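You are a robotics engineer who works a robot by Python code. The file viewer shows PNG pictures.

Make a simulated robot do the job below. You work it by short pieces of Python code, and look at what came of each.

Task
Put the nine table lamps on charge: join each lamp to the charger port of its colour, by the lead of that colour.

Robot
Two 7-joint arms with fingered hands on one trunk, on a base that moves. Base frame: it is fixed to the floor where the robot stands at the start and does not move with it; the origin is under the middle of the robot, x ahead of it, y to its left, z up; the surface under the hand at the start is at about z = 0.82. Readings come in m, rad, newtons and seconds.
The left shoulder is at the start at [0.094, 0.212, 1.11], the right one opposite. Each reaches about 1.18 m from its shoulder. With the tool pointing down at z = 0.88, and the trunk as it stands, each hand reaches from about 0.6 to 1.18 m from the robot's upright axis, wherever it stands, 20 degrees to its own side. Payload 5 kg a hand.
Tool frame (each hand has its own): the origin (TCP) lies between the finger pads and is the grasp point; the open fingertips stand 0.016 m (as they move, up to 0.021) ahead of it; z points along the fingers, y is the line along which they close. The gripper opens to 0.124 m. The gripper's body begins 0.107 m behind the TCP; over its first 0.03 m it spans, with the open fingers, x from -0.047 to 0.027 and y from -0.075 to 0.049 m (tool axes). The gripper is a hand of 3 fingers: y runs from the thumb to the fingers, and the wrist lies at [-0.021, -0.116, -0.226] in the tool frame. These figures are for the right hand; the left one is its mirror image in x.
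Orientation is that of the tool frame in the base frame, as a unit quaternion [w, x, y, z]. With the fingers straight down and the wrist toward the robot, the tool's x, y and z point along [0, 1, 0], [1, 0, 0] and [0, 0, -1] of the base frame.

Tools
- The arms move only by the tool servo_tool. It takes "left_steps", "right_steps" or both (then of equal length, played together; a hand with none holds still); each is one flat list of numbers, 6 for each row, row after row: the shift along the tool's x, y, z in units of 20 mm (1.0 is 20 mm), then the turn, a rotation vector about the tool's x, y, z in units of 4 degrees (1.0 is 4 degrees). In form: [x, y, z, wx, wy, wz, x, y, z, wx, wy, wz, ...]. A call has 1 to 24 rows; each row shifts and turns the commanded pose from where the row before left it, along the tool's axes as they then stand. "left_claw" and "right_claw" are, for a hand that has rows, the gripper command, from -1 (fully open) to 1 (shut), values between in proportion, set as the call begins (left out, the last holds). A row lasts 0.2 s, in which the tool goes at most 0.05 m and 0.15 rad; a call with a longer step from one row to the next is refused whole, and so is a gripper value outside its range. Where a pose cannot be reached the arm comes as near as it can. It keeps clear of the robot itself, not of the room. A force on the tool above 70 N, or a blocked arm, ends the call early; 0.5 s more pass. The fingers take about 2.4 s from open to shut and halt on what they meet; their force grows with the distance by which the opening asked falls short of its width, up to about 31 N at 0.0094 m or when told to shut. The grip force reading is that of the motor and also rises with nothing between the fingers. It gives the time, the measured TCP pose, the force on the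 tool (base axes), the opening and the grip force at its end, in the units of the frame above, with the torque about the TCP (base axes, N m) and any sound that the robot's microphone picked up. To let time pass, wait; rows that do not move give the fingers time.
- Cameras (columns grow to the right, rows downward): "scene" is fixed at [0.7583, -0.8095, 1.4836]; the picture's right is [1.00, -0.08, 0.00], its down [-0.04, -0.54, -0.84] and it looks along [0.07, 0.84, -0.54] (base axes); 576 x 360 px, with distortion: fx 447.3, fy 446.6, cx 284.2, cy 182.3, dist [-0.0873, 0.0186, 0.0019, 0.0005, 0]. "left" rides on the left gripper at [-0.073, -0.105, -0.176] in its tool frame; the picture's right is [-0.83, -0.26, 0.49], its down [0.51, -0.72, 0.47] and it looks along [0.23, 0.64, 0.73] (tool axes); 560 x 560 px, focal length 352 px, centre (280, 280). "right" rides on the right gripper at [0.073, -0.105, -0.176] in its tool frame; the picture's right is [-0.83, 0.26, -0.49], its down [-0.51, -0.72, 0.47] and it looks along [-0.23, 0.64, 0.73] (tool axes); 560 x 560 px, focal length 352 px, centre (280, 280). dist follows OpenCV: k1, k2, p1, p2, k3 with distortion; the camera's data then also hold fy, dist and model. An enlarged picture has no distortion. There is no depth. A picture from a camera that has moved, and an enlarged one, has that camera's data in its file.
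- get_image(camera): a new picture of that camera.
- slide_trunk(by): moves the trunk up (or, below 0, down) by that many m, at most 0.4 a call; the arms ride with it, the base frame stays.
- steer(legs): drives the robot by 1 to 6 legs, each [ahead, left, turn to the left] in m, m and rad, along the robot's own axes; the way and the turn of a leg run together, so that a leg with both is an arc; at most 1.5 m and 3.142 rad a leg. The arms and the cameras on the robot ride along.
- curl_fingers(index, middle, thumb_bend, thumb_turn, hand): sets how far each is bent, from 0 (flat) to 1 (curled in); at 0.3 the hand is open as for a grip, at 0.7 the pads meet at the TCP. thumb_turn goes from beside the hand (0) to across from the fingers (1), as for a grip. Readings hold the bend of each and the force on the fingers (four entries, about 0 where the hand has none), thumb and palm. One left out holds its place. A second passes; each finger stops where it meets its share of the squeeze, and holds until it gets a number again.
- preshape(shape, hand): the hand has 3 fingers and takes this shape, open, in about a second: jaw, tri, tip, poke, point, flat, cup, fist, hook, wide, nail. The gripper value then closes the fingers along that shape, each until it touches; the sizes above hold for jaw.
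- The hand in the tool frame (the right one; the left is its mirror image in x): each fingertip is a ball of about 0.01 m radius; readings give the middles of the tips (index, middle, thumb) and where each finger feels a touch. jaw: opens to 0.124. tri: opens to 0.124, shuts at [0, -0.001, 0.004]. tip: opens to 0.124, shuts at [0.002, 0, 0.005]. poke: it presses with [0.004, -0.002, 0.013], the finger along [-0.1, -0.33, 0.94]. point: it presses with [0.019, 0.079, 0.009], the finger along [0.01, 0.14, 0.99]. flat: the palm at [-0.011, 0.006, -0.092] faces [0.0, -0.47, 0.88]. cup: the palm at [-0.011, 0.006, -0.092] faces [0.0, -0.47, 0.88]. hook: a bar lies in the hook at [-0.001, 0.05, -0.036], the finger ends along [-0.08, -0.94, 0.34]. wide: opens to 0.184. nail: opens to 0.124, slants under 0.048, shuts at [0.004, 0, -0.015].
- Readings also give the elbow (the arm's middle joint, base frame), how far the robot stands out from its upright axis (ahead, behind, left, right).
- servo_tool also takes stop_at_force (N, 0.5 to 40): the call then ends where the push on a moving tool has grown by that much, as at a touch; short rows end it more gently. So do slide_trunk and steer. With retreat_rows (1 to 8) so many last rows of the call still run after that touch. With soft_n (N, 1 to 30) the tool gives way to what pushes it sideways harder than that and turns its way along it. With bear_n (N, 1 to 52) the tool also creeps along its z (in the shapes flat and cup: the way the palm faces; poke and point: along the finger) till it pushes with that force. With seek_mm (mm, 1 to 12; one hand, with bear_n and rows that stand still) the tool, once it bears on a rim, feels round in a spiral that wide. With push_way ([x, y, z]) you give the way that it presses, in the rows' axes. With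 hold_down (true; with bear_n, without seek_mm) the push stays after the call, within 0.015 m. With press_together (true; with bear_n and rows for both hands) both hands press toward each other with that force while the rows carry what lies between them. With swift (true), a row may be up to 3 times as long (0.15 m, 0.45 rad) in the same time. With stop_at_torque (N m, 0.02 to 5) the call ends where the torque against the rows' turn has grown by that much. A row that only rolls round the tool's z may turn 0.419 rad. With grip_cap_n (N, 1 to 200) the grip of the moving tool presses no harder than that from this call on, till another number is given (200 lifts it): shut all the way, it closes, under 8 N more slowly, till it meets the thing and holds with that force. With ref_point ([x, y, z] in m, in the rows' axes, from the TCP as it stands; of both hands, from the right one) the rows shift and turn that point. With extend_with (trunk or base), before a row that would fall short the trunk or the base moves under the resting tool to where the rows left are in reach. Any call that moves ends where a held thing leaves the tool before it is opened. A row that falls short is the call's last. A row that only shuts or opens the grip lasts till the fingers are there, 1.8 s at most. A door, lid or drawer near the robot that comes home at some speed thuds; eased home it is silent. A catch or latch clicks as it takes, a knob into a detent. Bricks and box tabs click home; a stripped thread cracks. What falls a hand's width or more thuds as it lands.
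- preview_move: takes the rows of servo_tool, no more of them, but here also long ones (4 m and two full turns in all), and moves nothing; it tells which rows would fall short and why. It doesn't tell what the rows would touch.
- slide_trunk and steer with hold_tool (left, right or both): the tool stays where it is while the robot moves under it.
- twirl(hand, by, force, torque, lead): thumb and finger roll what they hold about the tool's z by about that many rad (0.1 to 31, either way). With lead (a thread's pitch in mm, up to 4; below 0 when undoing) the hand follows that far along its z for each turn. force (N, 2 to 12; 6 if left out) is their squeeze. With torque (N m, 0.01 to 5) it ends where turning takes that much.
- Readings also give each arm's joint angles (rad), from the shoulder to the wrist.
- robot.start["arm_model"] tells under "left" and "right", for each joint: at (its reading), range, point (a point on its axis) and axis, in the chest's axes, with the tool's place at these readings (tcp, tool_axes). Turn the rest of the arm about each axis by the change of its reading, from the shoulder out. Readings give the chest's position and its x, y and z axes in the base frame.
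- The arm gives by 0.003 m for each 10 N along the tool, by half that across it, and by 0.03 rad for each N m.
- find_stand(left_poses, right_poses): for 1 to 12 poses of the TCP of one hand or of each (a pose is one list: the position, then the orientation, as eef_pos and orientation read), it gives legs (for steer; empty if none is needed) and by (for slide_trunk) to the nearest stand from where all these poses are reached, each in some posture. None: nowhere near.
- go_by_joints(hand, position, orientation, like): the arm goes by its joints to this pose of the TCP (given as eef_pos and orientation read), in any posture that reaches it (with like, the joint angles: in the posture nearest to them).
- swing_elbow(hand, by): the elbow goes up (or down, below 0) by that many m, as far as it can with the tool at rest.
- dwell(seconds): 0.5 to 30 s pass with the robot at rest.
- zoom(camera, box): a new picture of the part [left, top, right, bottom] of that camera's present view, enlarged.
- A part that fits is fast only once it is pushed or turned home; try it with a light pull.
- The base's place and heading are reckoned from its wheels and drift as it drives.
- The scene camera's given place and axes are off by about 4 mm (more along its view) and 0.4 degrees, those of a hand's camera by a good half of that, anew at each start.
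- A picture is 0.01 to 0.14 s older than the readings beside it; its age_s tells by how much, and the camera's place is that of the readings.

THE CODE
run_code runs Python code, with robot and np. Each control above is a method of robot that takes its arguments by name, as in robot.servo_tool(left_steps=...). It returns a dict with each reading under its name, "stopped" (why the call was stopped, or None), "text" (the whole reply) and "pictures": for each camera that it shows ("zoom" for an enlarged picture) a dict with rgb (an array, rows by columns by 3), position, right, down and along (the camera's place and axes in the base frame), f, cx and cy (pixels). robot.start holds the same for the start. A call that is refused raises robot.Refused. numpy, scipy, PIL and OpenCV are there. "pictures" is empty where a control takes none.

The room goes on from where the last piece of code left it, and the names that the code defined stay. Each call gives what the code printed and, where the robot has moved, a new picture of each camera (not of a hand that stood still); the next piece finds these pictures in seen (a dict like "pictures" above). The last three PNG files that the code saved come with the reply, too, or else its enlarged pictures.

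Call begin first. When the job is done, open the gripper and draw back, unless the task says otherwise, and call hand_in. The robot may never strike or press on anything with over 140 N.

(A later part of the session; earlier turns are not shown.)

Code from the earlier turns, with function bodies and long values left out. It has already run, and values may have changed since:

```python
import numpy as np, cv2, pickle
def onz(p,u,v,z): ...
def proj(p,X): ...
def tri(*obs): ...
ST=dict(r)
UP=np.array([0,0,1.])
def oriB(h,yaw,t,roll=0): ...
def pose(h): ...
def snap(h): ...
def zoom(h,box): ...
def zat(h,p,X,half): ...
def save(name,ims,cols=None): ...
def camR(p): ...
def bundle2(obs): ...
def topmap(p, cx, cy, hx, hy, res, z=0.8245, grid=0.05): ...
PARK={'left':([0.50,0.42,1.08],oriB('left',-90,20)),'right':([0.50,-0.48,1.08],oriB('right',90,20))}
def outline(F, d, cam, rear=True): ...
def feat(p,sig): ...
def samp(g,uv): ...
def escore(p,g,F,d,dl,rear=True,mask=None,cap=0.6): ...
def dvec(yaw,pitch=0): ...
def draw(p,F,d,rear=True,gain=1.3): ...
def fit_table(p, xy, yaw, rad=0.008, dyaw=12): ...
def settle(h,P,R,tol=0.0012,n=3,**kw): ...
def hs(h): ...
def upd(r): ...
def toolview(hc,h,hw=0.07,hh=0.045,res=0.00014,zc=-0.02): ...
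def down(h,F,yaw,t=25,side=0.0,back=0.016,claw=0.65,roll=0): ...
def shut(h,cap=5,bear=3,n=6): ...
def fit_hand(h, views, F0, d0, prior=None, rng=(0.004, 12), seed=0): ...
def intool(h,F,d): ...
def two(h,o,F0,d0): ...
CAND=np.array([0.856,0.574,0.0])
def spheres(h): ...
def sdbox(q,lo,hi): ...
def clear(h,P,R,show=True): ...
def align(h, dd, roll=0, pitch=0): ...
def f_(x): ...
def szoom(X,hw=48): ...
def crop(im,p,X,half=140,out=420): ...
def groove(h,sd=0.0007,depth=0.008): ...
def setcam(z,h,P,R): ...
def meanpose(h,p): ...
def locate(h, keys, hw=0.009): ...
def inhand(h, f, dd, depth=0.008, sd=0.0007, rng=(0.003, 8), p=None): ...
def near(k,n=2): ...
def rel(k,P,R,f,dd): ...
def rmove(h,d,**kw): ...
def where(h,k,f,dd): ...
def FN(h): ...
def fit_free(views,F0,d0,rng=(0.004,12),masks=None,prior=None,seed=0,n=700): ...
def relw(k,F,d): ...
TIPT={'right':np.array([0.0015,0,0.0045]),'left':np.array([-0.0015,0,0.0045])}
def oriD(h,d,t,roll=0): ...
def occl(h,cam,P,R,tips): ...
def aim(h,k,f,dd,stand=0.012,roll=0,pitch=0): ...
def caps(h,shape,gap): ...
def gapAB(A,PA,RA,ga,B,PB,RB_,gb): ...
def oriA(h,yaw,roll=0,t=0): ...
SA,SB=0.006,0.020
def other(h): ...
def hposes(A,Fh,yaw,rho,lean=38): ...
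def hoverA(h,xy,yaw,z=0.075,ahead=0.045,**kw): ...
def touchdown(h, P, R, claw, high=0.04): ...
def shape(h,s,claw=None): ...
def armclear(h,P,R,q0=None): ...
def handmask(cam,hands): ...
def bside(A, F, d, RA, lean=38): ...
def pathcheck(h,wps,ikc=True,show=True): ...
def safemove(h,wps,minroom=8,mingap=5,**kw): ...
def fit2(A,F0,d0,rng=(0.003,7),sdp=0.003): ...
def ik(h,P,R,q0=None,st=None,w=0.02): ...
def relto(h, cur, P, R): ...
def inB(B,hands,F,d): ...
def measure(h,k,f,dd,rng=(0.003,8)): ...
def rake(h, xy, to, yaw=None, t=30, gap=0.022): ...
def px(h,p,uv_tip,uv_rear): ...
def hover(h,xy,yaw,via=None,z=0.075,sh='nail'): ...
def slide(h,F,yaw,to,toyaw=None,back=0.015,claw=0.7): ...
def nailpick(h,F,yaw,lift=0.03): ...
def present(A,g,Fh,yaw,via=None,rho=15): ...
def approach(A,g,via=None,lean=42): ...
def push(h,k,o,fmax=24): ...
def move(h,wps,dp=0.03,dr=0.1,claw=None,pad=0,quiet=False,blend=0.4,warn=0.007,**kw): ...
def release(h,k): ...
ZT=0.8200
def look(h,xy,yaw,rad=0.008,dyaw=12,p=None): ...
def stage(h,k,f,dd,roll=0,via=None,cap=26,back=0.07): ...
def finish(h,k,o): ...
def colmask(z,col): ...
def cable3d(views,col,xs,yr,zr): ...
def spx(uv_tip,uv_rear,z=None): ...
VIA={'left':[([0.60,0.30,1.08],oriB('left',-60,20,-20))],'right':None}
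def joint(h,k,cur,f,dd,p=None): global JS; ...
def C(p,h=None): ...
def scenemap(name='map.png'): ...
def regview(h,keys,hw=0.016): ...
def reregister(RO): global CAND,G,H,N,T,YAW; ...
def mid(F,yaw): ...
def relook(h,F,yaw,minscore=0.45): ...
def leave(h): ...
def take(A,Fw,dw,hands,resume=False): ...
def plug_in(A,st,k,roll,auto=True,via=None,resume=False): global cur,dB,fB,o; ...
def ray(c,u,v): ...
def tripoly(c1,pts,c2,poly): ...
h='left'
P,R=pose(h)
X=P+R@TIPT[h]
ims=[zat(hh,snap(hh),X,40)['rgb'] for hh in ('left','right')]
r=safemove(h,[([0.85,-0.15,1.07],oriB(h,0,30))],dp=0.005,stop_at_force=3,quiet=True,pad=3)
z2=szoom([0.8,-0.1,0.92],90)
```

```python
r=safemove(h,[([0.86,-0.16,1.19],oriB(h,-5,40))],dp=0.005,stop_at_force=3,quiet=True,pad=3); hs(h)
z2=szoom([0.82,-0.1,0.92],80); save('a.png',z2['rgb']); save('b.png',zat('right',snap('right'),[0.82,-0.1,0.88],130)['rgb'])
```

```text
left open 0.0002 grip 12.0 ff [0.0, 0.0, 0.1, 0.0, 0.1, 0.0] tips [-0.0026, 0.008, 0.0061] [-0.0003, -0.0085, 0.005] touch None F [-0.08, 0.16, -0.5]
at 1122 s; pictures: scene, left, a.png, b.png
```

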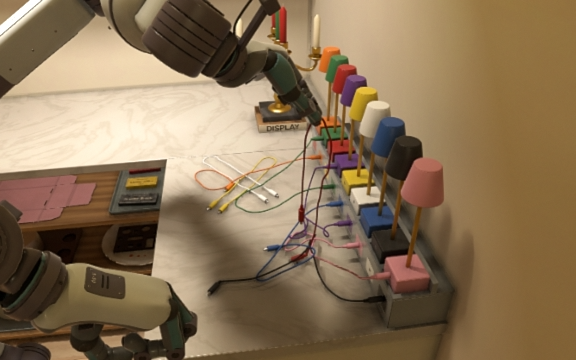

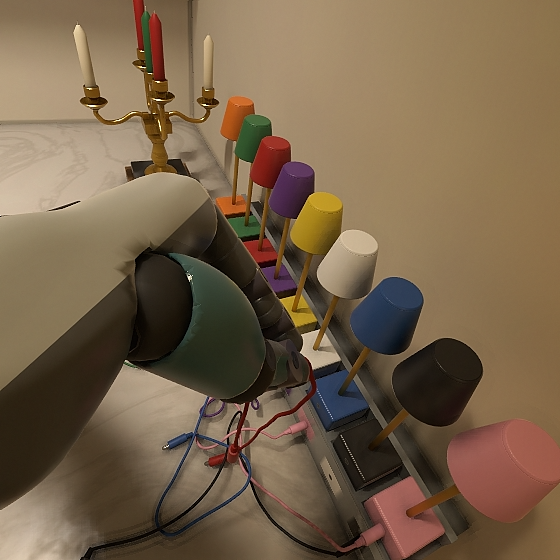

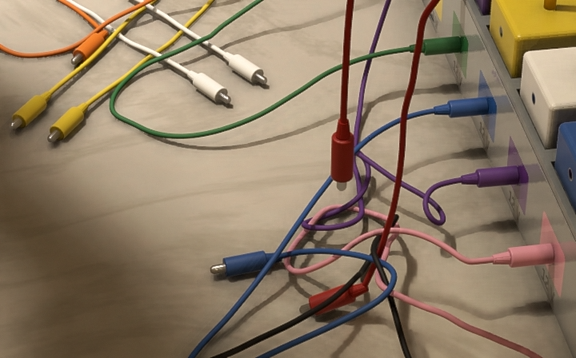

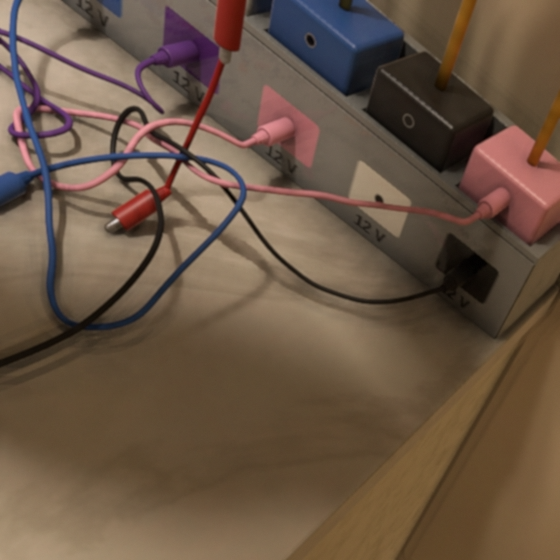

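```python
r=safemove(h,[([0.86,-0.15,1.25],oriB(h,-8,45))],dp=0.003,stop_at_force=2.5,quiet=True,pad=3); hs(h)
i1=zat('right',snap('right'),[0.84,-0.1,0.89],120)['rgb']
r=safemove(h,[([0.86,-0.15,1.30],oriB(h,-10,50))],dp=0.003,stop_at_force=2.5,quiet=True,pad=3); hs(h)
z2=szoom([0.82,-0.1,0.92],80); save('a.png',z2['rgb']); save('b.png',[i1,zat('right',snap('right'),[0.84,-0.1,0.89],120)['rgb']])
```

```text
left open 0.0002 grip 12.0 ff [0.0, 0.0, 0.1, 0.1, 0.0, 0.0] tips [-0.0026, 0.008, 0.0061] [-0.0003, -0.0085, 0.005] touch None F [0.38, -0.13, -0.09]
left open 0.0002 grip 12.1 ff [0.0, 0.0, 0.1, 0.0, 0.0, 0.1] tips [-0.0026, 0.008, 0.0061] [-0.0003, -0.0085, 0.005] touch None F [-0.11, -0.44, -0.15]
at 1135 s; pictures: scene, left, a.png, b.png
```

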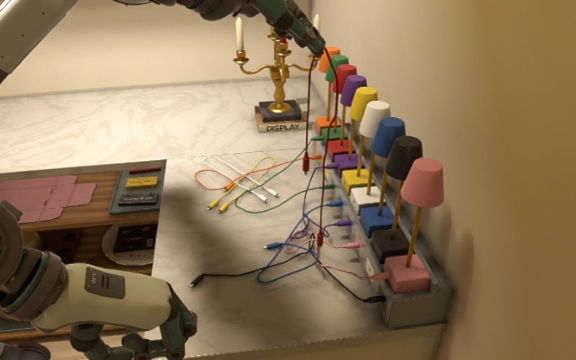

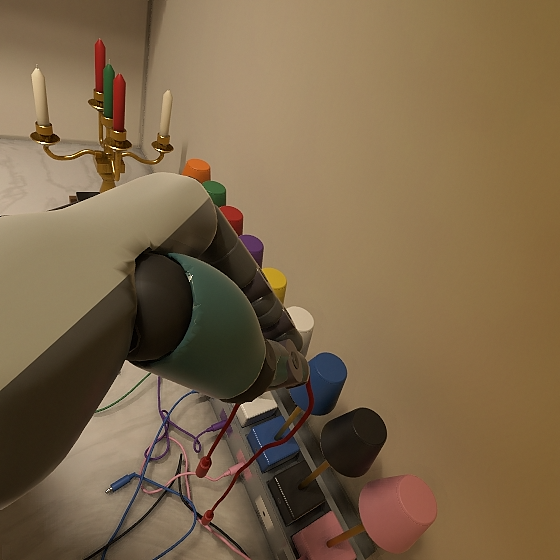

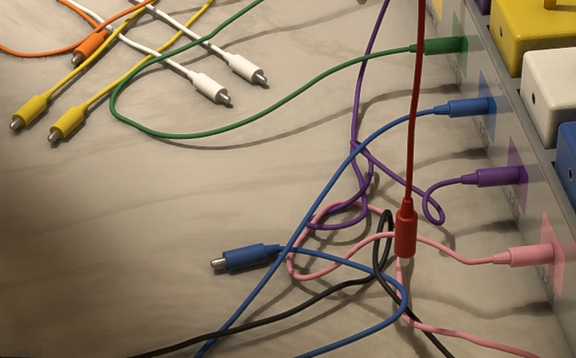

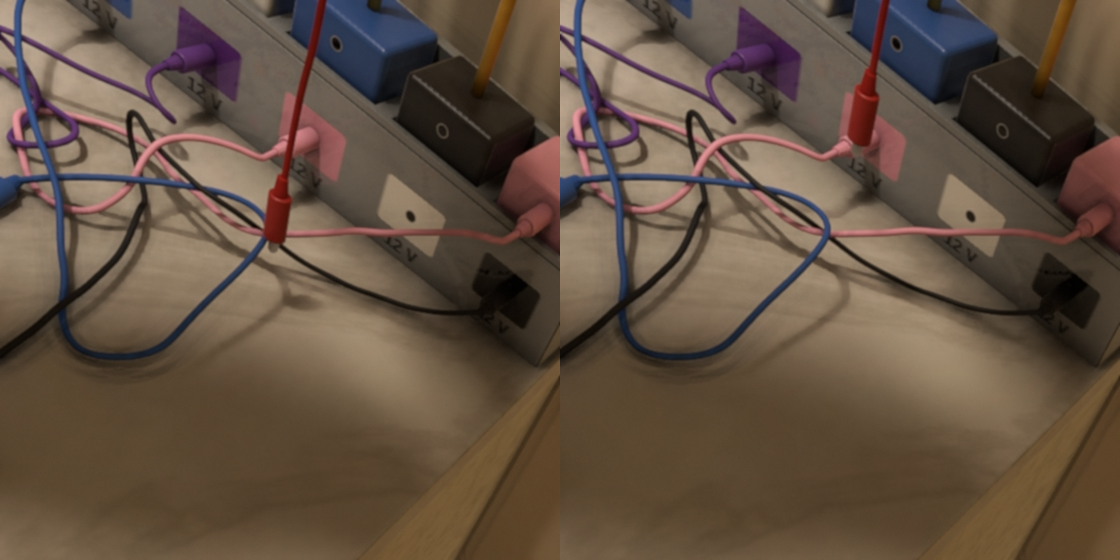

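```python
wps=[([0.66,-0.05,1.33],oriB(h,-5,50)),([0.58,0.25,1.33],oriB(h,15,50)),([0.54,0.45,1.30],oriB(h,30,50))]
lay=[([0.54,0.45,1.235],oriB(h,30,50)),([0.50,0.49,1.17],oriB(h,35,45)),([0.42,0.57,1.05],oriB(h,42,35)),([0.29,0.70,0.86],oriB(h,50,20))]
pathcheck(h,wps+lay)
r=safemove(h,wps,dp=0.016,dr=0.05,quiet=True,pad=6); hs(h); print(ST['left_joint angles'],ST['left_elbow'])
```

```text
path left room (49, 'dip', 'table') other hand (240, 'B2', 'arm') forearm-cand 0.270 ik miss 0.028 [ 1.47  2.13 -1.32  1.99 -2.07  1.39 -0.49]
path left room (175, 'thk', 'cand') other hand (240, 'B2', 'arm') forearm-cand 0.292 ik miss 0.028 [ 0.98  2.22  0.01  2.11 -1.86  1.72 -0.41]
Traceback (most recent call last):
  File "code119", line 4, in <module>
    r=safemove(h,wps,dp=0.016,dr=0.05,quiet=True,pad=6); hs(h); print(ST['left_joint angles'],ST['left_elbow'])
  File "code51", line 23, in safemove
    pathcheck(h,wps); raise RuntimeError('path not clear')
                      ^^^^^^^^^^^^^^^^^^^^^^^^^^^^^^^^^^^^
RuntimeError: path not clear
at 1135 s; pictures: none, as the robot has not moved
```

```python
for t,dy in [(35,0),(25,0),(35,-30),(25,-30),(15,-30)]:
    wps=[([0.74,-0.05,1.31],oriB(h,-5+dy/2,45)),([0.64,0.25,1.30],oriB(h,15+dy,t+5)),([0.54,0.45,1.28],oriB(h,30+dy,t))]
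    lay=[([0.54,0.45,1.235],oriB(h,30+dy,t)),([0.50,0.49,1.17],oriB(h,35+dy,t)),([0.42,0.57,1.05],oriB(h,42+dy,t)),([0.29,0.70,0.86],oriB(h,50+dy,15))]
    print(t,dy); pathcheck(h,wps); pathcheck(h,wps+lay)
```

```text
35 0
path left room (167, 'dip', 'cand') other hand (245, 'B2', 'arm') forearm-cand 0.253 ik miss 0.035 [ 0.89  2.29  0.03  1.99 -1.65  1.73 -0.59]
path left room (49, 'dip', 'table') other hand (245, 'B2', 'arm') forearm-cand 0.253 ik miss 0.035 [ 1.44  2.11 -1.28  1.94 -1.99  1.43 -0.58]
25 0
path left room (163, 'dip', 'cand') other hand (245, 'B2', 'arm') forearm-cand 0.261 ik miss 0.044 [ 2.97  1.56 -1.58  2.04 -2.16  2.01 -1.03]
path left room (49, 'dip', 'table') other hand (245, 'B2', 'arm') forearm-cand 0.220 ik miss 0.044 [ 1.42  2.12 -1.28  1.94 -1.98  1.42 -0.58]
35 -30
path left room (146, 'pip', 'cand') other hand (251, 'B2', 'arm') forearm-cand 0.274 ik miss 0.003 [ 2.97  1.56 -1.5   2.05 -2.09  2.01 -1.3 ]
path left room (49, 'dip', 'table') other hand (251, 'B2', 'arm') forearm-cand 0.274 ik miss 0.003 [ 1.75  2.22 -1.5   2.01 -2.19  1.17 -1.07]
25 -30
path left room (140, 'pip', 'cand') other hand (251, 'B2', 'arm') forearm-cand 0.270 ik miss 0.014 [ 2.97  1.55 -1.51  1.99 -2.06  2.01 -1.41]
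path left room (49, 'dip', 'table') other hand (251, 'B2', 'arm') forearm-cand 0.259 ik miss 0.014 [ 1.74  2.23 -1.49  2.01 -2.19  1.16 -1.07]
15 -30
path left room (133, 'pip', 'cand') other hand (251, 'B2', 'arm') forearm-cand 0.251 ik miss 0.025 [ 2.97  1.53 -1.53  1.94 -2.05  2.01 -1.52]
path left room (49, 'dip', 'table') other hand (251, 'B2', 'arm') forearm-cand 0.231 ik miss 0.025 [ 1.73  2.23 -1.49  2.01 -2.18  1.16 -1.07]
at 1135 s; pictures: none, as the robot has not moved
```

```python
wps=[([0.76,-0.08,1.32],oriA(h,120,-35)),([0.66,0.25,1.31],oriA(h,115,-30)),([0.54,0.45,1.28],oriA(h,135,-25))]
lay=[([0.54,0.45,1.235],oriA(h,135,-25)),([0.50,0.49,1.17],oriA(h,138,-20)),([0.42,0.57,1.05],oriA(h,148,-12)),([0.29,0.70,0.86],oriA(h,160,0))]
pathcheck(h,wps); pathcheck(h,wps+lay)
r=safemove(h,wps,dp=0.016,dr=0.05,quiet=True,pad=6); hs(h); print(ST['left_joint angles'],ST['left_elbow'])
```

```text
path left room (128, 'pip', 'cand') other hand (241, 'B2', 'arm') forearm-cand 0.273 ik miss 0.000 [ 2.17  1.58 -0.71  2.1  -2.2   1.83 -2.24]
path left room (48, 'dip', 'table') other hand (241, 'B2', 'arm') forearm-cand 0.273 ik miss 0.000 [ 1.82  2.25 -1.52  1.94 -2.06  0.94 -1.96]
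left open 0.0002 grip 11.6 ff [0.0, 0.1, 0.0, 0.1, 0.0, 0.0] tips [-0.0026, 0.008, 0.0061] [-0.0003, -0.0085, 0.005] touch None F [-0.28, 0.15, -0.52]
[2.637, 1.566, -1.171, 2.091, -2.203, 1.843, -2.244] [0.1229, 0.5124, 1.1368]
at 1154 s; pictures: scene, left
```

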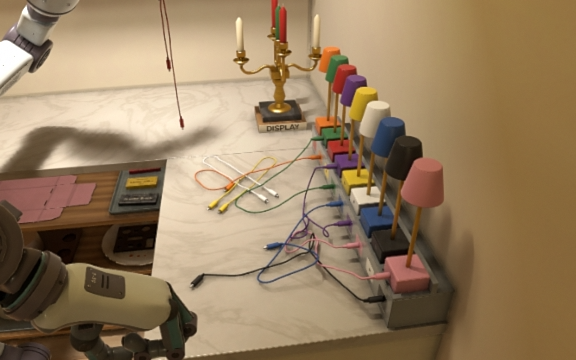

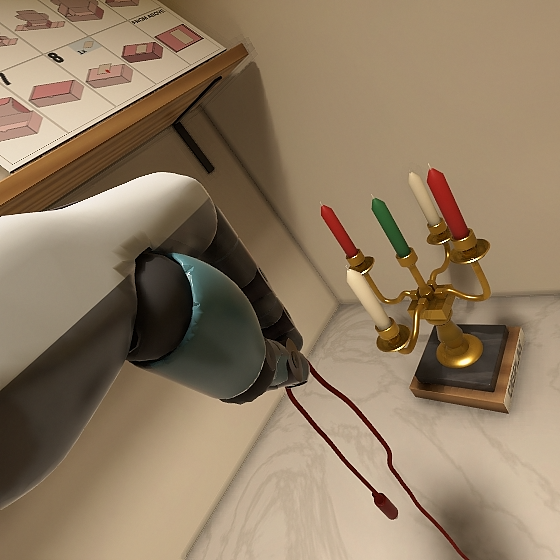

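```python
c1=C(seen['left'],'left'); print(c1['position'])
print('wall',onz(c1,336,303,ZT),onz(c1,190,552,ZT),onz(C(seen['scene'],'scene'),100,94,ZT),onz(C(seen['scene'],'scene'),10,100,ZT))
r=rmove(h,[0.0,-0.0,-0.03],dp=0.008,quiet=True,pad=3)
r=rmove(h,[0.0,-0.03,0.0],dp=0.008,quiet=True,pad=3)
c2=C(snap('left'),'left'); print(c2['position']); save('a.png',[c1['rgb'],c2['rgb']])
```

```text
[0.4707 0.2829 1.3961]
Traceback (most recent call last):
  File "code122", line 2, in <module>
    print('wall',onz(c1,336,303,ZT),onz(c1,190,552,ZT),onz(C(seen['scene'],'scene'),100,94,ZT),onz(C(seen['scene'],'scene'),10,100,ZT))
                 ~~~^^^^^^^^^^^^^^^
  File "code3", line 12, in onz
    o,d=ray(p,u,v); return o+d*(z-o[2])/d[2]
    ^^^
ValueError: too many values to unpack (expected 2)
at 1154 s; pictures: none, as the robot has not moved
```

```python
import linecache
exec(''.join(linecache.getlines('code3')[3:10]),globals())
def tripoly(c1,pts,c2,poly):
    poly=np.array(poly,float); pl=np.vstack([a+np.linspace(0,1,60)[:,None]*(b-a) for a,b in zip(poly[:-1],poly[1:])]); out=[]
    for u,v in pts:
        o_,d=ray(c1,u,v); zs=np.arange(ZT-0.005,ZT+0.08,0.0002); X=o_+((zs-o_[2])/d[2])[:,None]*d
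        uv=proj(c2,X); D=np.linalg.norm(uv[:,None]-pl[None],axis=2).min(1); out.append(np.r_[X[D.argmin()],D.min()])
    return np.array(out)
sc=C(snap('scene'),'scene')
print('wall',onz(c1,336,303,ZT),onz(c1,190,552,ZT),onz(sc,100,94,ZT),onz(sc,10,100,ZT))
r=rmove(h,[0.04,-0.0,-0.02],dp=0.008,quiet=True,pad=3)
c2=C(snap('left'),'left'); print(c2['position']); save('a.png',[c1['rgb'],c2['rgb']])
```

```text
wall [1.0276 1.0447 0.82  ] [0.3239 0.9819 0.82  ] [0.161  0.9353 0.82  ] [-0.2037  0.9253  0.82  ]
[0.5105 0.282  1.3766]
at 1160 s; pictures: scene, left, a.png
```

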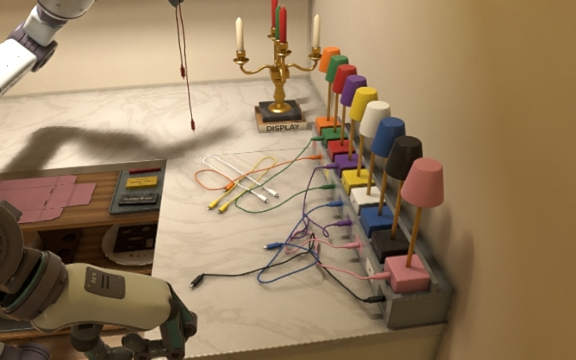

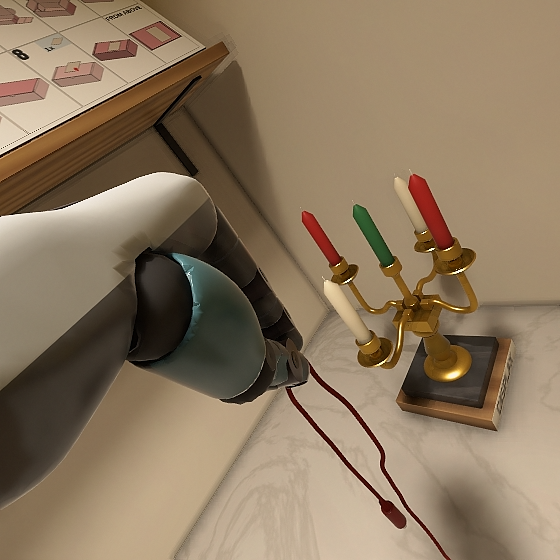

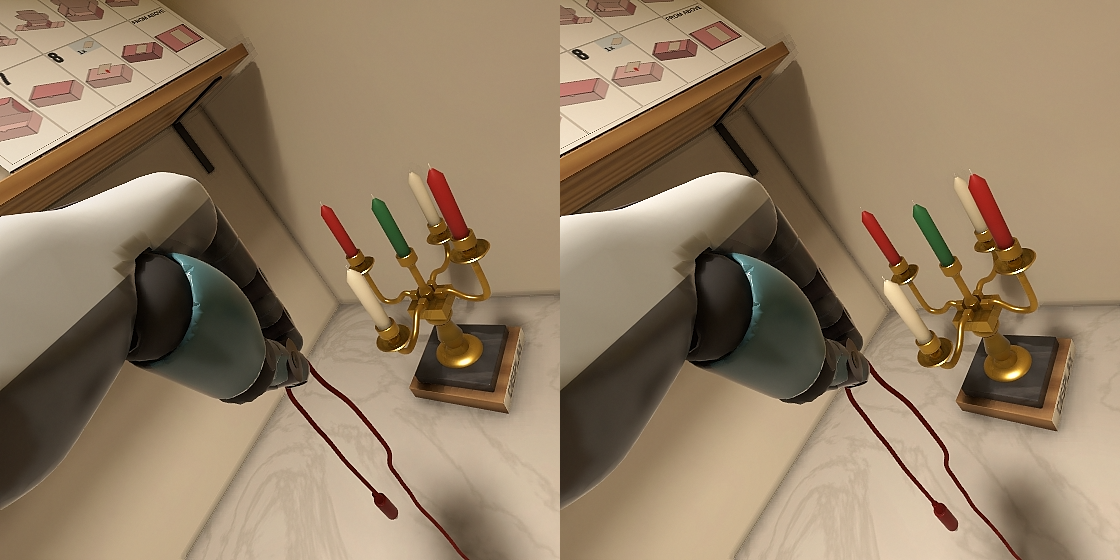

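```python
print('shelf corner',tri((c1,243,43),(c2,224,41)))
print('sheet pt',tri((c1,84,52),(c2,20,53)))
print('bracket low',tri((c1,211,171),(c2,193,173)))
for n_,a,b in [('white near',(348,267),(323,277)),('red left',(322,203),(302,206)),('green',(375,195),(354,201)),('red right',(429,163),(411,170)),('white far',(412,170),(396,174))]:
    print(n_,tri((c1,*a),(c2,*b)))
print(CAND, pose(h)[0], ST['left_elbow'])
```

```text
shelf corner (array([1.0105, 0.7961, 1.4947]), array([0.0004, 0.0004]))
sheet pt (array([0.631 , 0.5801, 1.5006]), array([0.0018, 0.0018]))
bracket low (array([0.8853, 0.9364, 1.3568]), array([0.0009, 0.0009]))
white near (array([0.7287, 0.5721, 1.194 ]), array([0.0011, 0.0011]))
red left (array([0.8412, 0.6665, 1.2363]), array([0.0023, 0.0023]))
green (array([0.826 , 0.5629, 1.2301]), array([0.0007, 0.0007]))
red right (array([0.8755, 0.5093, 1.2267]), array([0.0007, 0.0007]))
white far (array([0.9293, 0.566 , 1.2039]), array([0.0009, 0.0009]))
[0.8564 0.5752 0.    ] [0.5808 0.4491 1.2615] [0.1361, 0.5121, 1.1384]
at 1160 s; pictures: none, as the robot has not moved
```

```python
lay=[([0.53,0.455,1.25],oriA(h,135,-25)),([0.525,0.46,1.225],oriA(h,135,-25)),([0.48,0.505,1.165],oriA(h,138,-20)),([0.40,0.585,1.045],oriA(h,148,-12)),([0.27,0.70,0.865],oriA(h,160,0))]
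r=safemove(h,lay,dp=0.012,dr=0.05,quiet=True,pad=2); hs(h); print(ST['left_joint angles'],ST['left_elbow'])
upd(robot.servo_tool(left_steps=[0]*6*3,left_claw=0.6))
r=rmove(h,UP*0.08,dp=0.015,quiet=True,pad=1)
z2=C(zoom('scene',[80,90,260,200])); save('a.png',z2['rgb'])
```

```text
left open 0.0002 grip 12.0 ff [0.1, 0.1, 0.0, 0.0, 0.1, 0.0] tips [-0.0026, 0.008, 0.0061] [-0.0003, -0.0085, 0.005] touch None F [0.16, 0.41, 0.0]
[2.431, 2.306, -1.667, 1.953, -2.196, 1.297, -2.239] [-0.1871, 0.4176, 1.0326]
at 1179 s; pictures: scene, left, a.png
```

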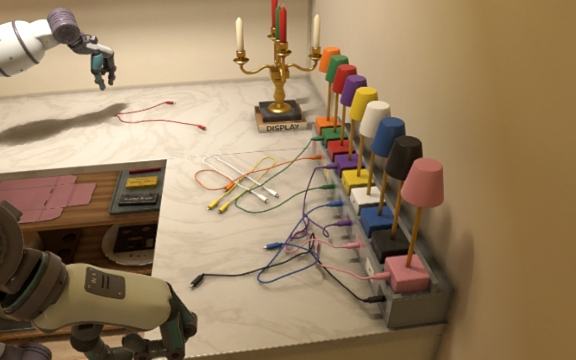

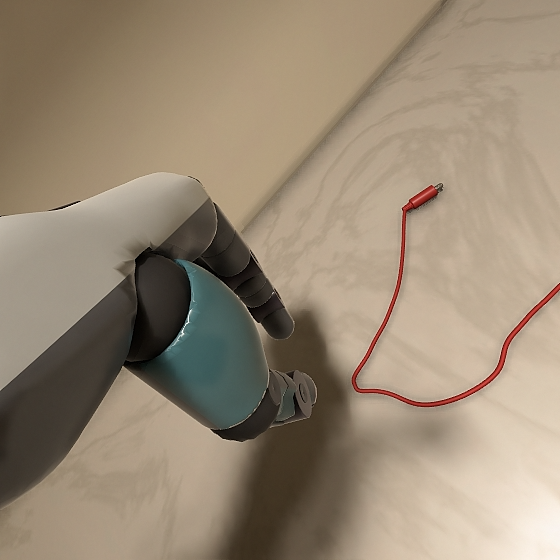

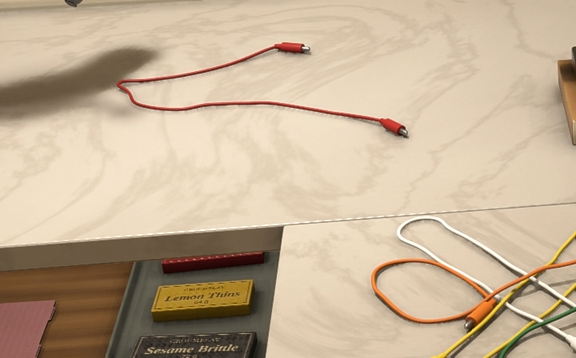

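```python
safemove('left',[([0.36,0.58,1.05],oriA('left',150)),PARK['left']],quiet=True); print(ST['left_joint angles'])
scenemap(); z2=szoom([0.78,-0.08,0.83],48); save('a.png',z2['rgb'])
```

```text
[2.307, 1.627, -1.206, 2.231, -1.651, 1.426, -2.525]
at 1184 s; pictures: scene, left, map.png, a.png
```

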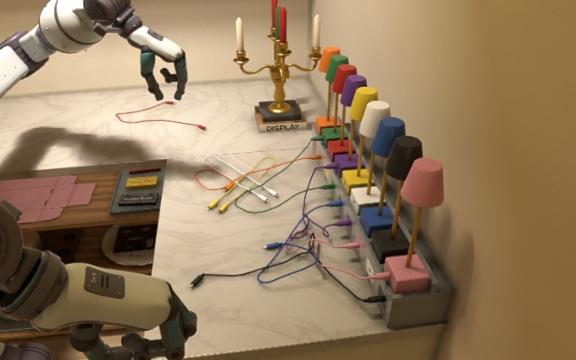

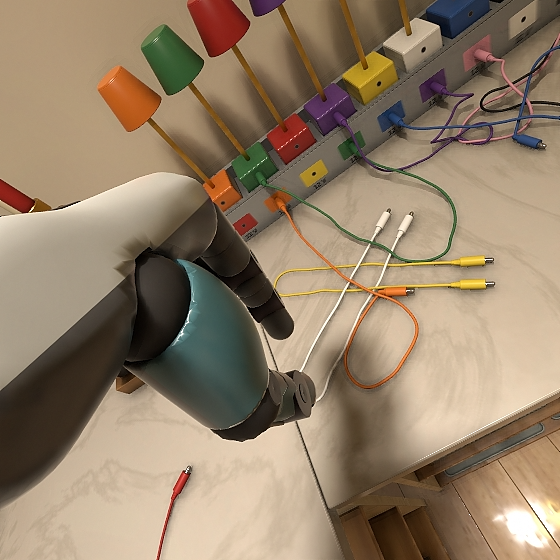

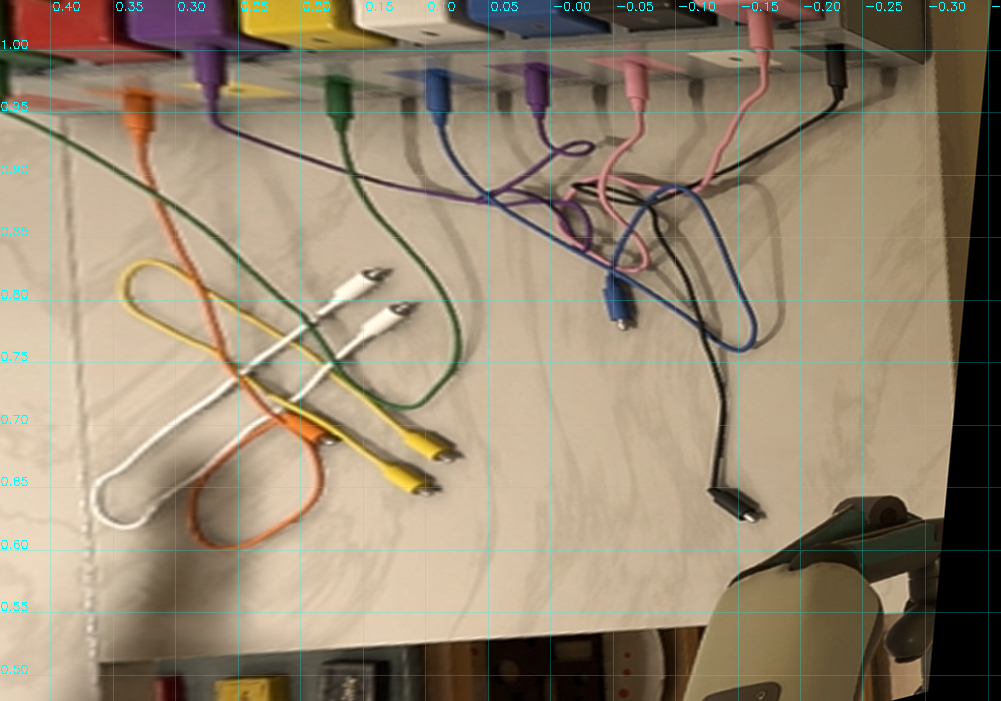

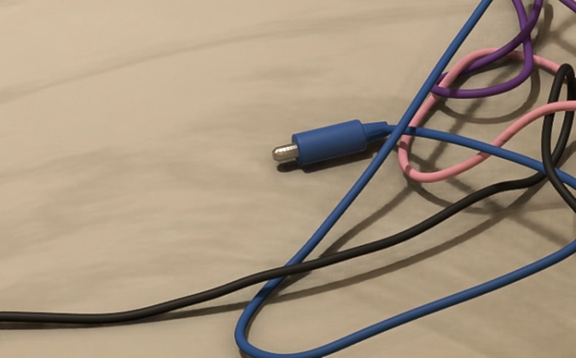

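```python
A,B='right','left'
xy,yaw=(0.796,-0.055),-170
hover(A,xy,yaw,via=[([0.68,-0.2,1.0],oriA(A,-125))],z=0.095); F,yaw,s,im=look(A,xy,yaw); save('c.png',im)
R=oriA(A,yaw); P=F-dvec(yaw)*SA; P[2]=ZT-0.0045; clear(A,P,R)
```

```text
q [2.503, -0.01, -1.941, 1.367, -1.464, 1.864, -0.492]
plug front [ 0.7842 -0.0589  0.8259] yaw -165.3 score 0.84
clear [(129, 'cam', 'shade'), (130, 'cam', 'base'), (140, 'cam', 'pole'), (143, 'cam', 'rack')] [(4, 'dip', 'table')]
at 1188 s; pictures: scene, right, c.png
```

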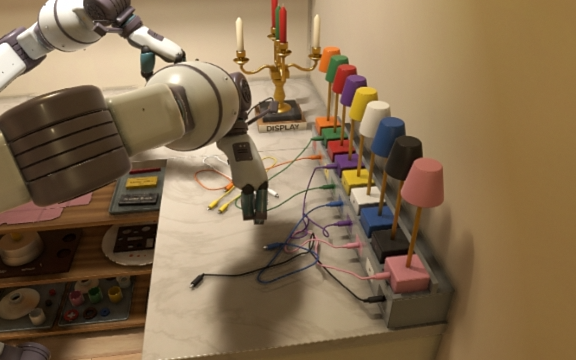

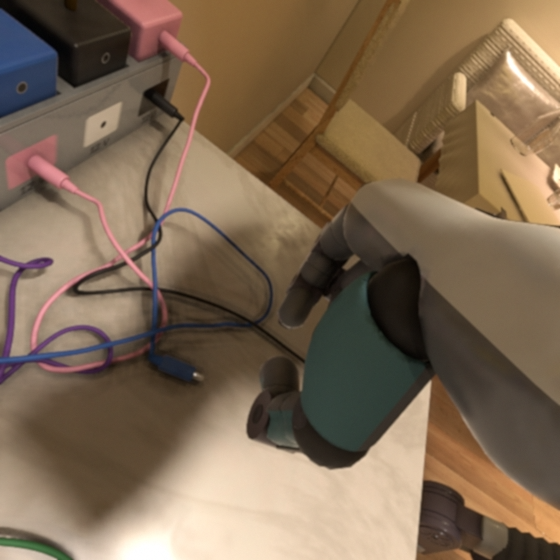

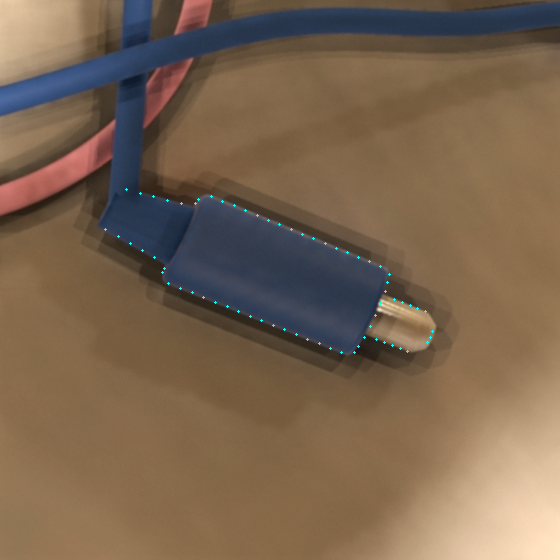

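```python
g=nailpick(A,F,yaw,lift=0.02)
r=rmove(A,np.array([-0.07,0.0,0.01]),dp=0.01,quiet=True,stop_at_force=5); print(r['stopped'])
present(A,g,[0.74,-0.14,0.925],-55,via=[([0.70,-0.08,0.92],oriA(A,-110,5))])
z2=szoom([0.80,-0.08,0.86],70); save('a.png',z2['rgb'])
```

```text
down: off plan [ 0.7 -0.5  0.3] touch [[0.0097, 0.0154, -0.004], None, None]
None [ 0.7855 -0.0585  0.815 ]
right open 0.0056 grip 5.0 ff [5.2, 0.0, 0.0, 0.0, 5.0, 0.0] tips [0.0059, 0.0113, -0.0146] [0.0031, -0.0154, -0.0164] touch [[0.0065, 0.004, -0.0127], None, [0.0044, -0.0067, -0.0136]] F [-0.04, -0.4, 2.63]
right open 0.0035 grip 12.1 ff [9.9, 0.1, 0.0, 0.0, 9.7, 0.0] tips [0.0068, 0.0101, -0.0134] [0.0018, -0.0139, -0.0171] touch [[0.0047, 0.0051, -0.0121], None, [0.0032, -0.0072, -0.0136]] F [-0.2, 0.3, -1.0]
None
right open 0.0032 grip 11.9 ff [10.2, 0.1, 0.0, 0.0, 9.9, 0.1] tips [0.0074, 0.0108, -0.0138] [0.0018, -0.0139, -0.0171] touch [[0.0047, 0.0036, -0.0106], None, [0.0044, -0.0067, -0.0131]] F [-1.2, -0.1, -0.5]
at 1213 s; pictures: scene, right, a.png
```

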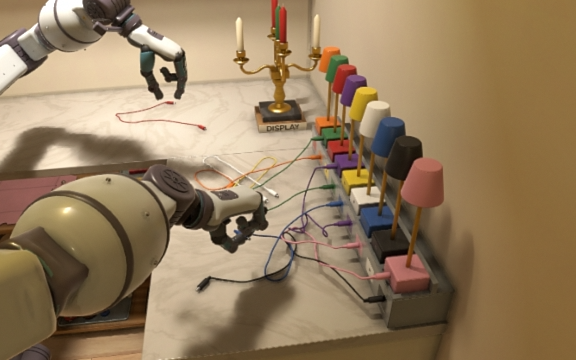

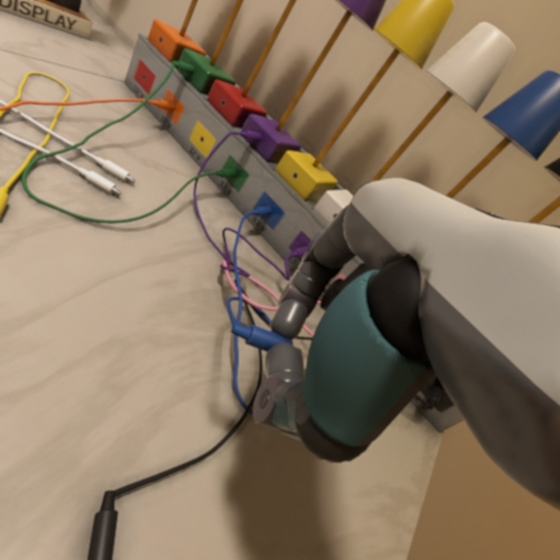

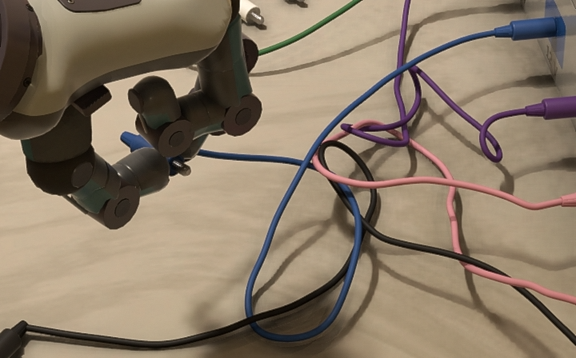

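```python
present(A,g,[0.805,-0.17,0.955],-60)
P,R=pose(A); X=P+R@g[0]
z2=szoom([0.81,-0.12,0.90],60); save('a.png',z2['rgb']); save('b.png',zat(A,snap(A),X-R@g[1]*0.04,110)['rgb'])
```

```text
right open 0.0032 grip 12.0 ff [10.4, 0.0, 0.1, 0.0, 10.1, 0.0] tips [0.0074, 0.0108, -0.0138] [0.0018, -0.0139, -0.0171] touch [[0.0046, 0.0034, -0.0114], None, [0.0037, -0.0074, -0.0125]] F [0.5, 0.1, -0.4]
at 1215 s; pictures: scene, right, a.png, b.png
```

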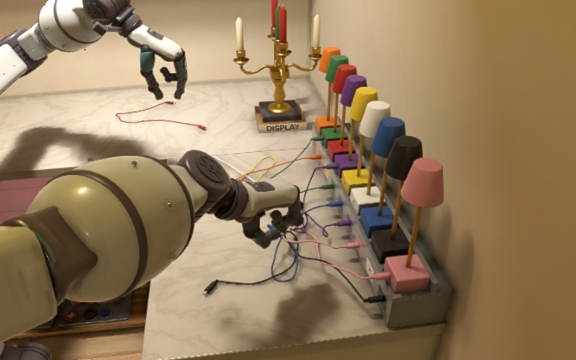

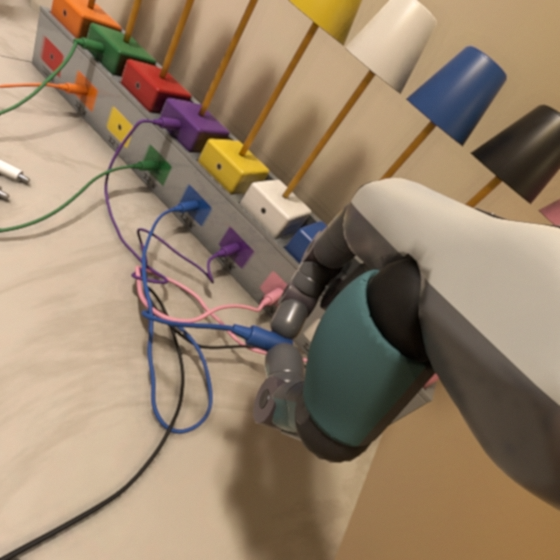

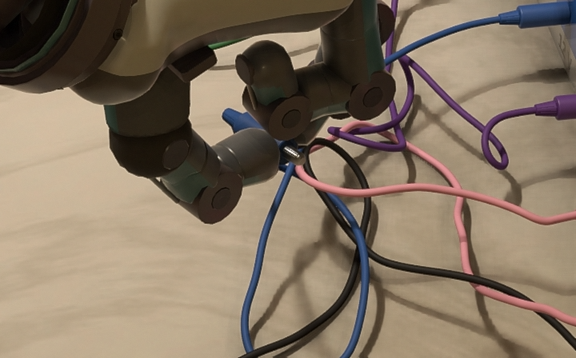

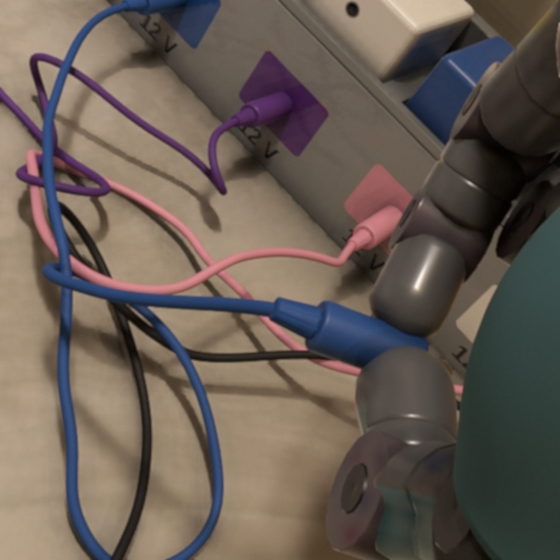

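```python
st=approach(A,g,via=VIA[B]); inB(B,st[2],st[0],st[1]); clear(B,*pose(B));
```

```text
two-view fit 1.63 shift in A axes [ 1.7 -0.8 -0.5] dir [-0.991  0.133 -0.006]
two-view fit 1.52 shift in A axes [0.  0.7 0.1] dir [-0.989  0.148 -0.021]
for B: back 18.9 across -2.7 outward -0.5
clear [(78, 'cam', 'shade'), (105, 'stalk', 'shade'), (110, 'cam', 'pole'), (119, 'wrist', 'shade')] [(70, 'pip', 'table')]
at 1223 s; pictures: scene, left, a.png
```

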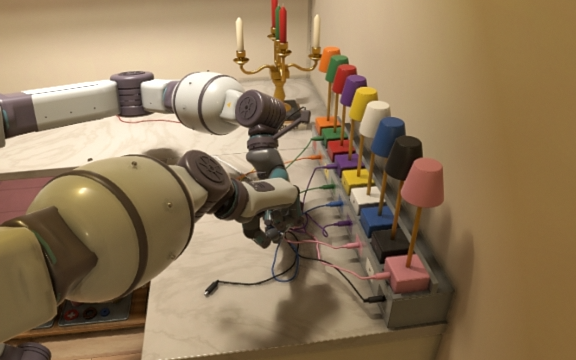

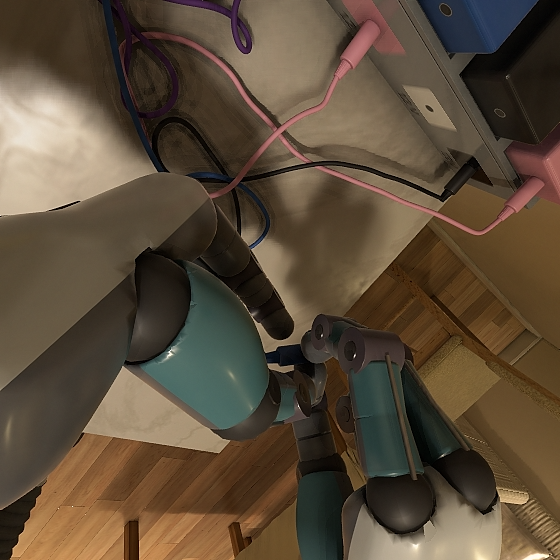

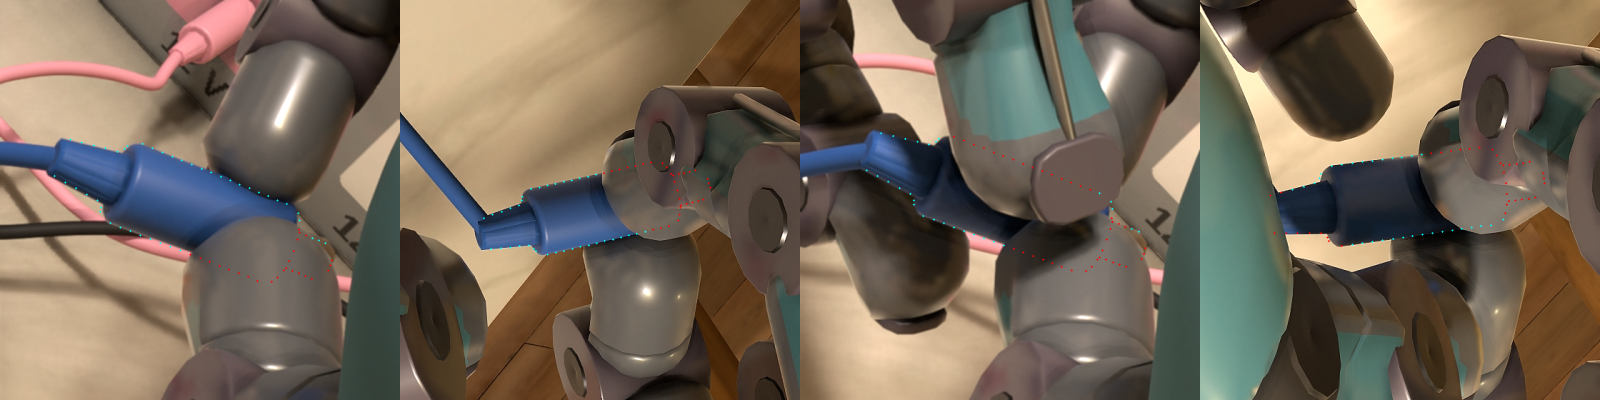

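```python
k='Lblue'
if plug_in(A,st,k,-15): leave(B)
```

```text
for B: back 18.9 across -2.7 outward -0.5
left open 0.0068 grip 6.4 ff [7.5, 0.0, 0.0, 0.1, 4.7, 0.0] tips [-0.0031, 0.0126, 0.0063] [0.0001, -0.0163, 0.0029] touch [[-0.0044, 0.0051, 0.0047], None, [-0.0008, -0.0067, 0.0027]] F [-0.08, 0.02, -0.05]
left open 0.0034 grip 13.7 ff [13.7, 0.1, 0.0, 0.0, 13.4, 0.0] tips [-0.0033, 0.0111, 0.0067] [-0.0011, -0.0156, 0.0038] touch [[-0.003, 0.0036, 0.0044], None, [-0.0018, -0.0065, 0.002]] F [-0.4, 0.4, -0.5]
fit 0.89 in tool: front [-0.0178 -0.0038  0.0174] dir [-0.7924 -0.0689  0.6061] lean 37.4 side -3.9 back 19.8 off [ 0.1 -0.2  0.1]
clear [(22, 'dip', 'base'), (23, 'thk', 'base'), (26, 'dip', 'rack'), (36, 'pip', 'base')] [(87, 'mpip', 'table')]
left open 0.0031 grip 25.8 ff [25.1, 0.0, 0.0, 0.1, 24.5, 0.0] tips [-0.0032, 0.0102, 0.0061] [0.0016, -0.0151, 0.003] touch [[-0.0029, 0.0042, 0.0049], None, [-0.0014, -0.007, 0.0027]] F [-0.08, 0.32, -0.43]
sockets ['Lyellow', 'Lwhite', 'Lblue', 'Pwhite', 'Lblack'] shift [-0.1  1.2 -0.1] res 0.3
fit 0.85 in tool: front [-0.0168 -0.0062  0.0168] dir [-0.7789 -0.1934  0.5966] lean 37.5 side -11.2 back 20.5 off [-0.1  0.2 -0. ]
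pin tip (in,left,up) mm [-15.2  -1.7   1. ] yaw -7.0 pitch 1.8
joint fit 1.40, scene points 32 moved in tool [0.4 0.7 1.3] pin tip (in,left,up) mm [-14.7  -1.4  -0.6] yaw -7.1 pitch 0.8
sockets ['Lyellow', 'Lwhite', 'Lblue', 'Pwhite', 'Lblack'] shift [-0.3  0.1  0.8] res 0.5
fit 0.86 in tool: front [-0.0168 -0.0062  0.0169] dir [-0.7777 -0.195   0.5976] lean 37.5 side -11.2 back 20.6 off [-0.   0.3  0. ]
pin tip (in,left,up) mm [-10.3  -1.3   1.7] yaw -0.3 pitch 1.2
joint fit 1.44, scene points 31 moved in tool [0.4 0.7 1.4] pin tip (in,left,up) mm [-9.9 -0.9  0.1] yaw -0.5 pitch 0.8
q [2.353, 0.309, -1.827, 1.374, -1.977, 1.705, 0.007]
!! heard snap
['1.0:1.8(-0.2,0.2)', '2.5:2.9(-1.0,1.2)', '4.0:4.7(-0.7,0.7)', '4.6:6.3(-0.0,0.6)', '7.0:8.1(0.4,0.1)', '9.6:6.0(-0.9,0.5)', '12.1:8.6(-0.4,-1.1)', '11.0:12.5(-0.3,-0.5)'] ['snap']
left open 0.0033 grip 26.0 ff [26.2, 0.0, 0.0, 0.1, 26.0, 0.0] tips [-0.0034, 0.0117, 0.0059] [0.0016, -0.0132, 0.0029] touch [[-0.0032, 0.0048, 0.0055], None, [-0.0013, -0.0073, 0.0028]] F [-12.43, -1.11, -0.49]
snap True
after easing [-1.7 -0.9 -0.5]
at 1269 s; pictures: scene, right, left, b.png, a.png, map.png
```

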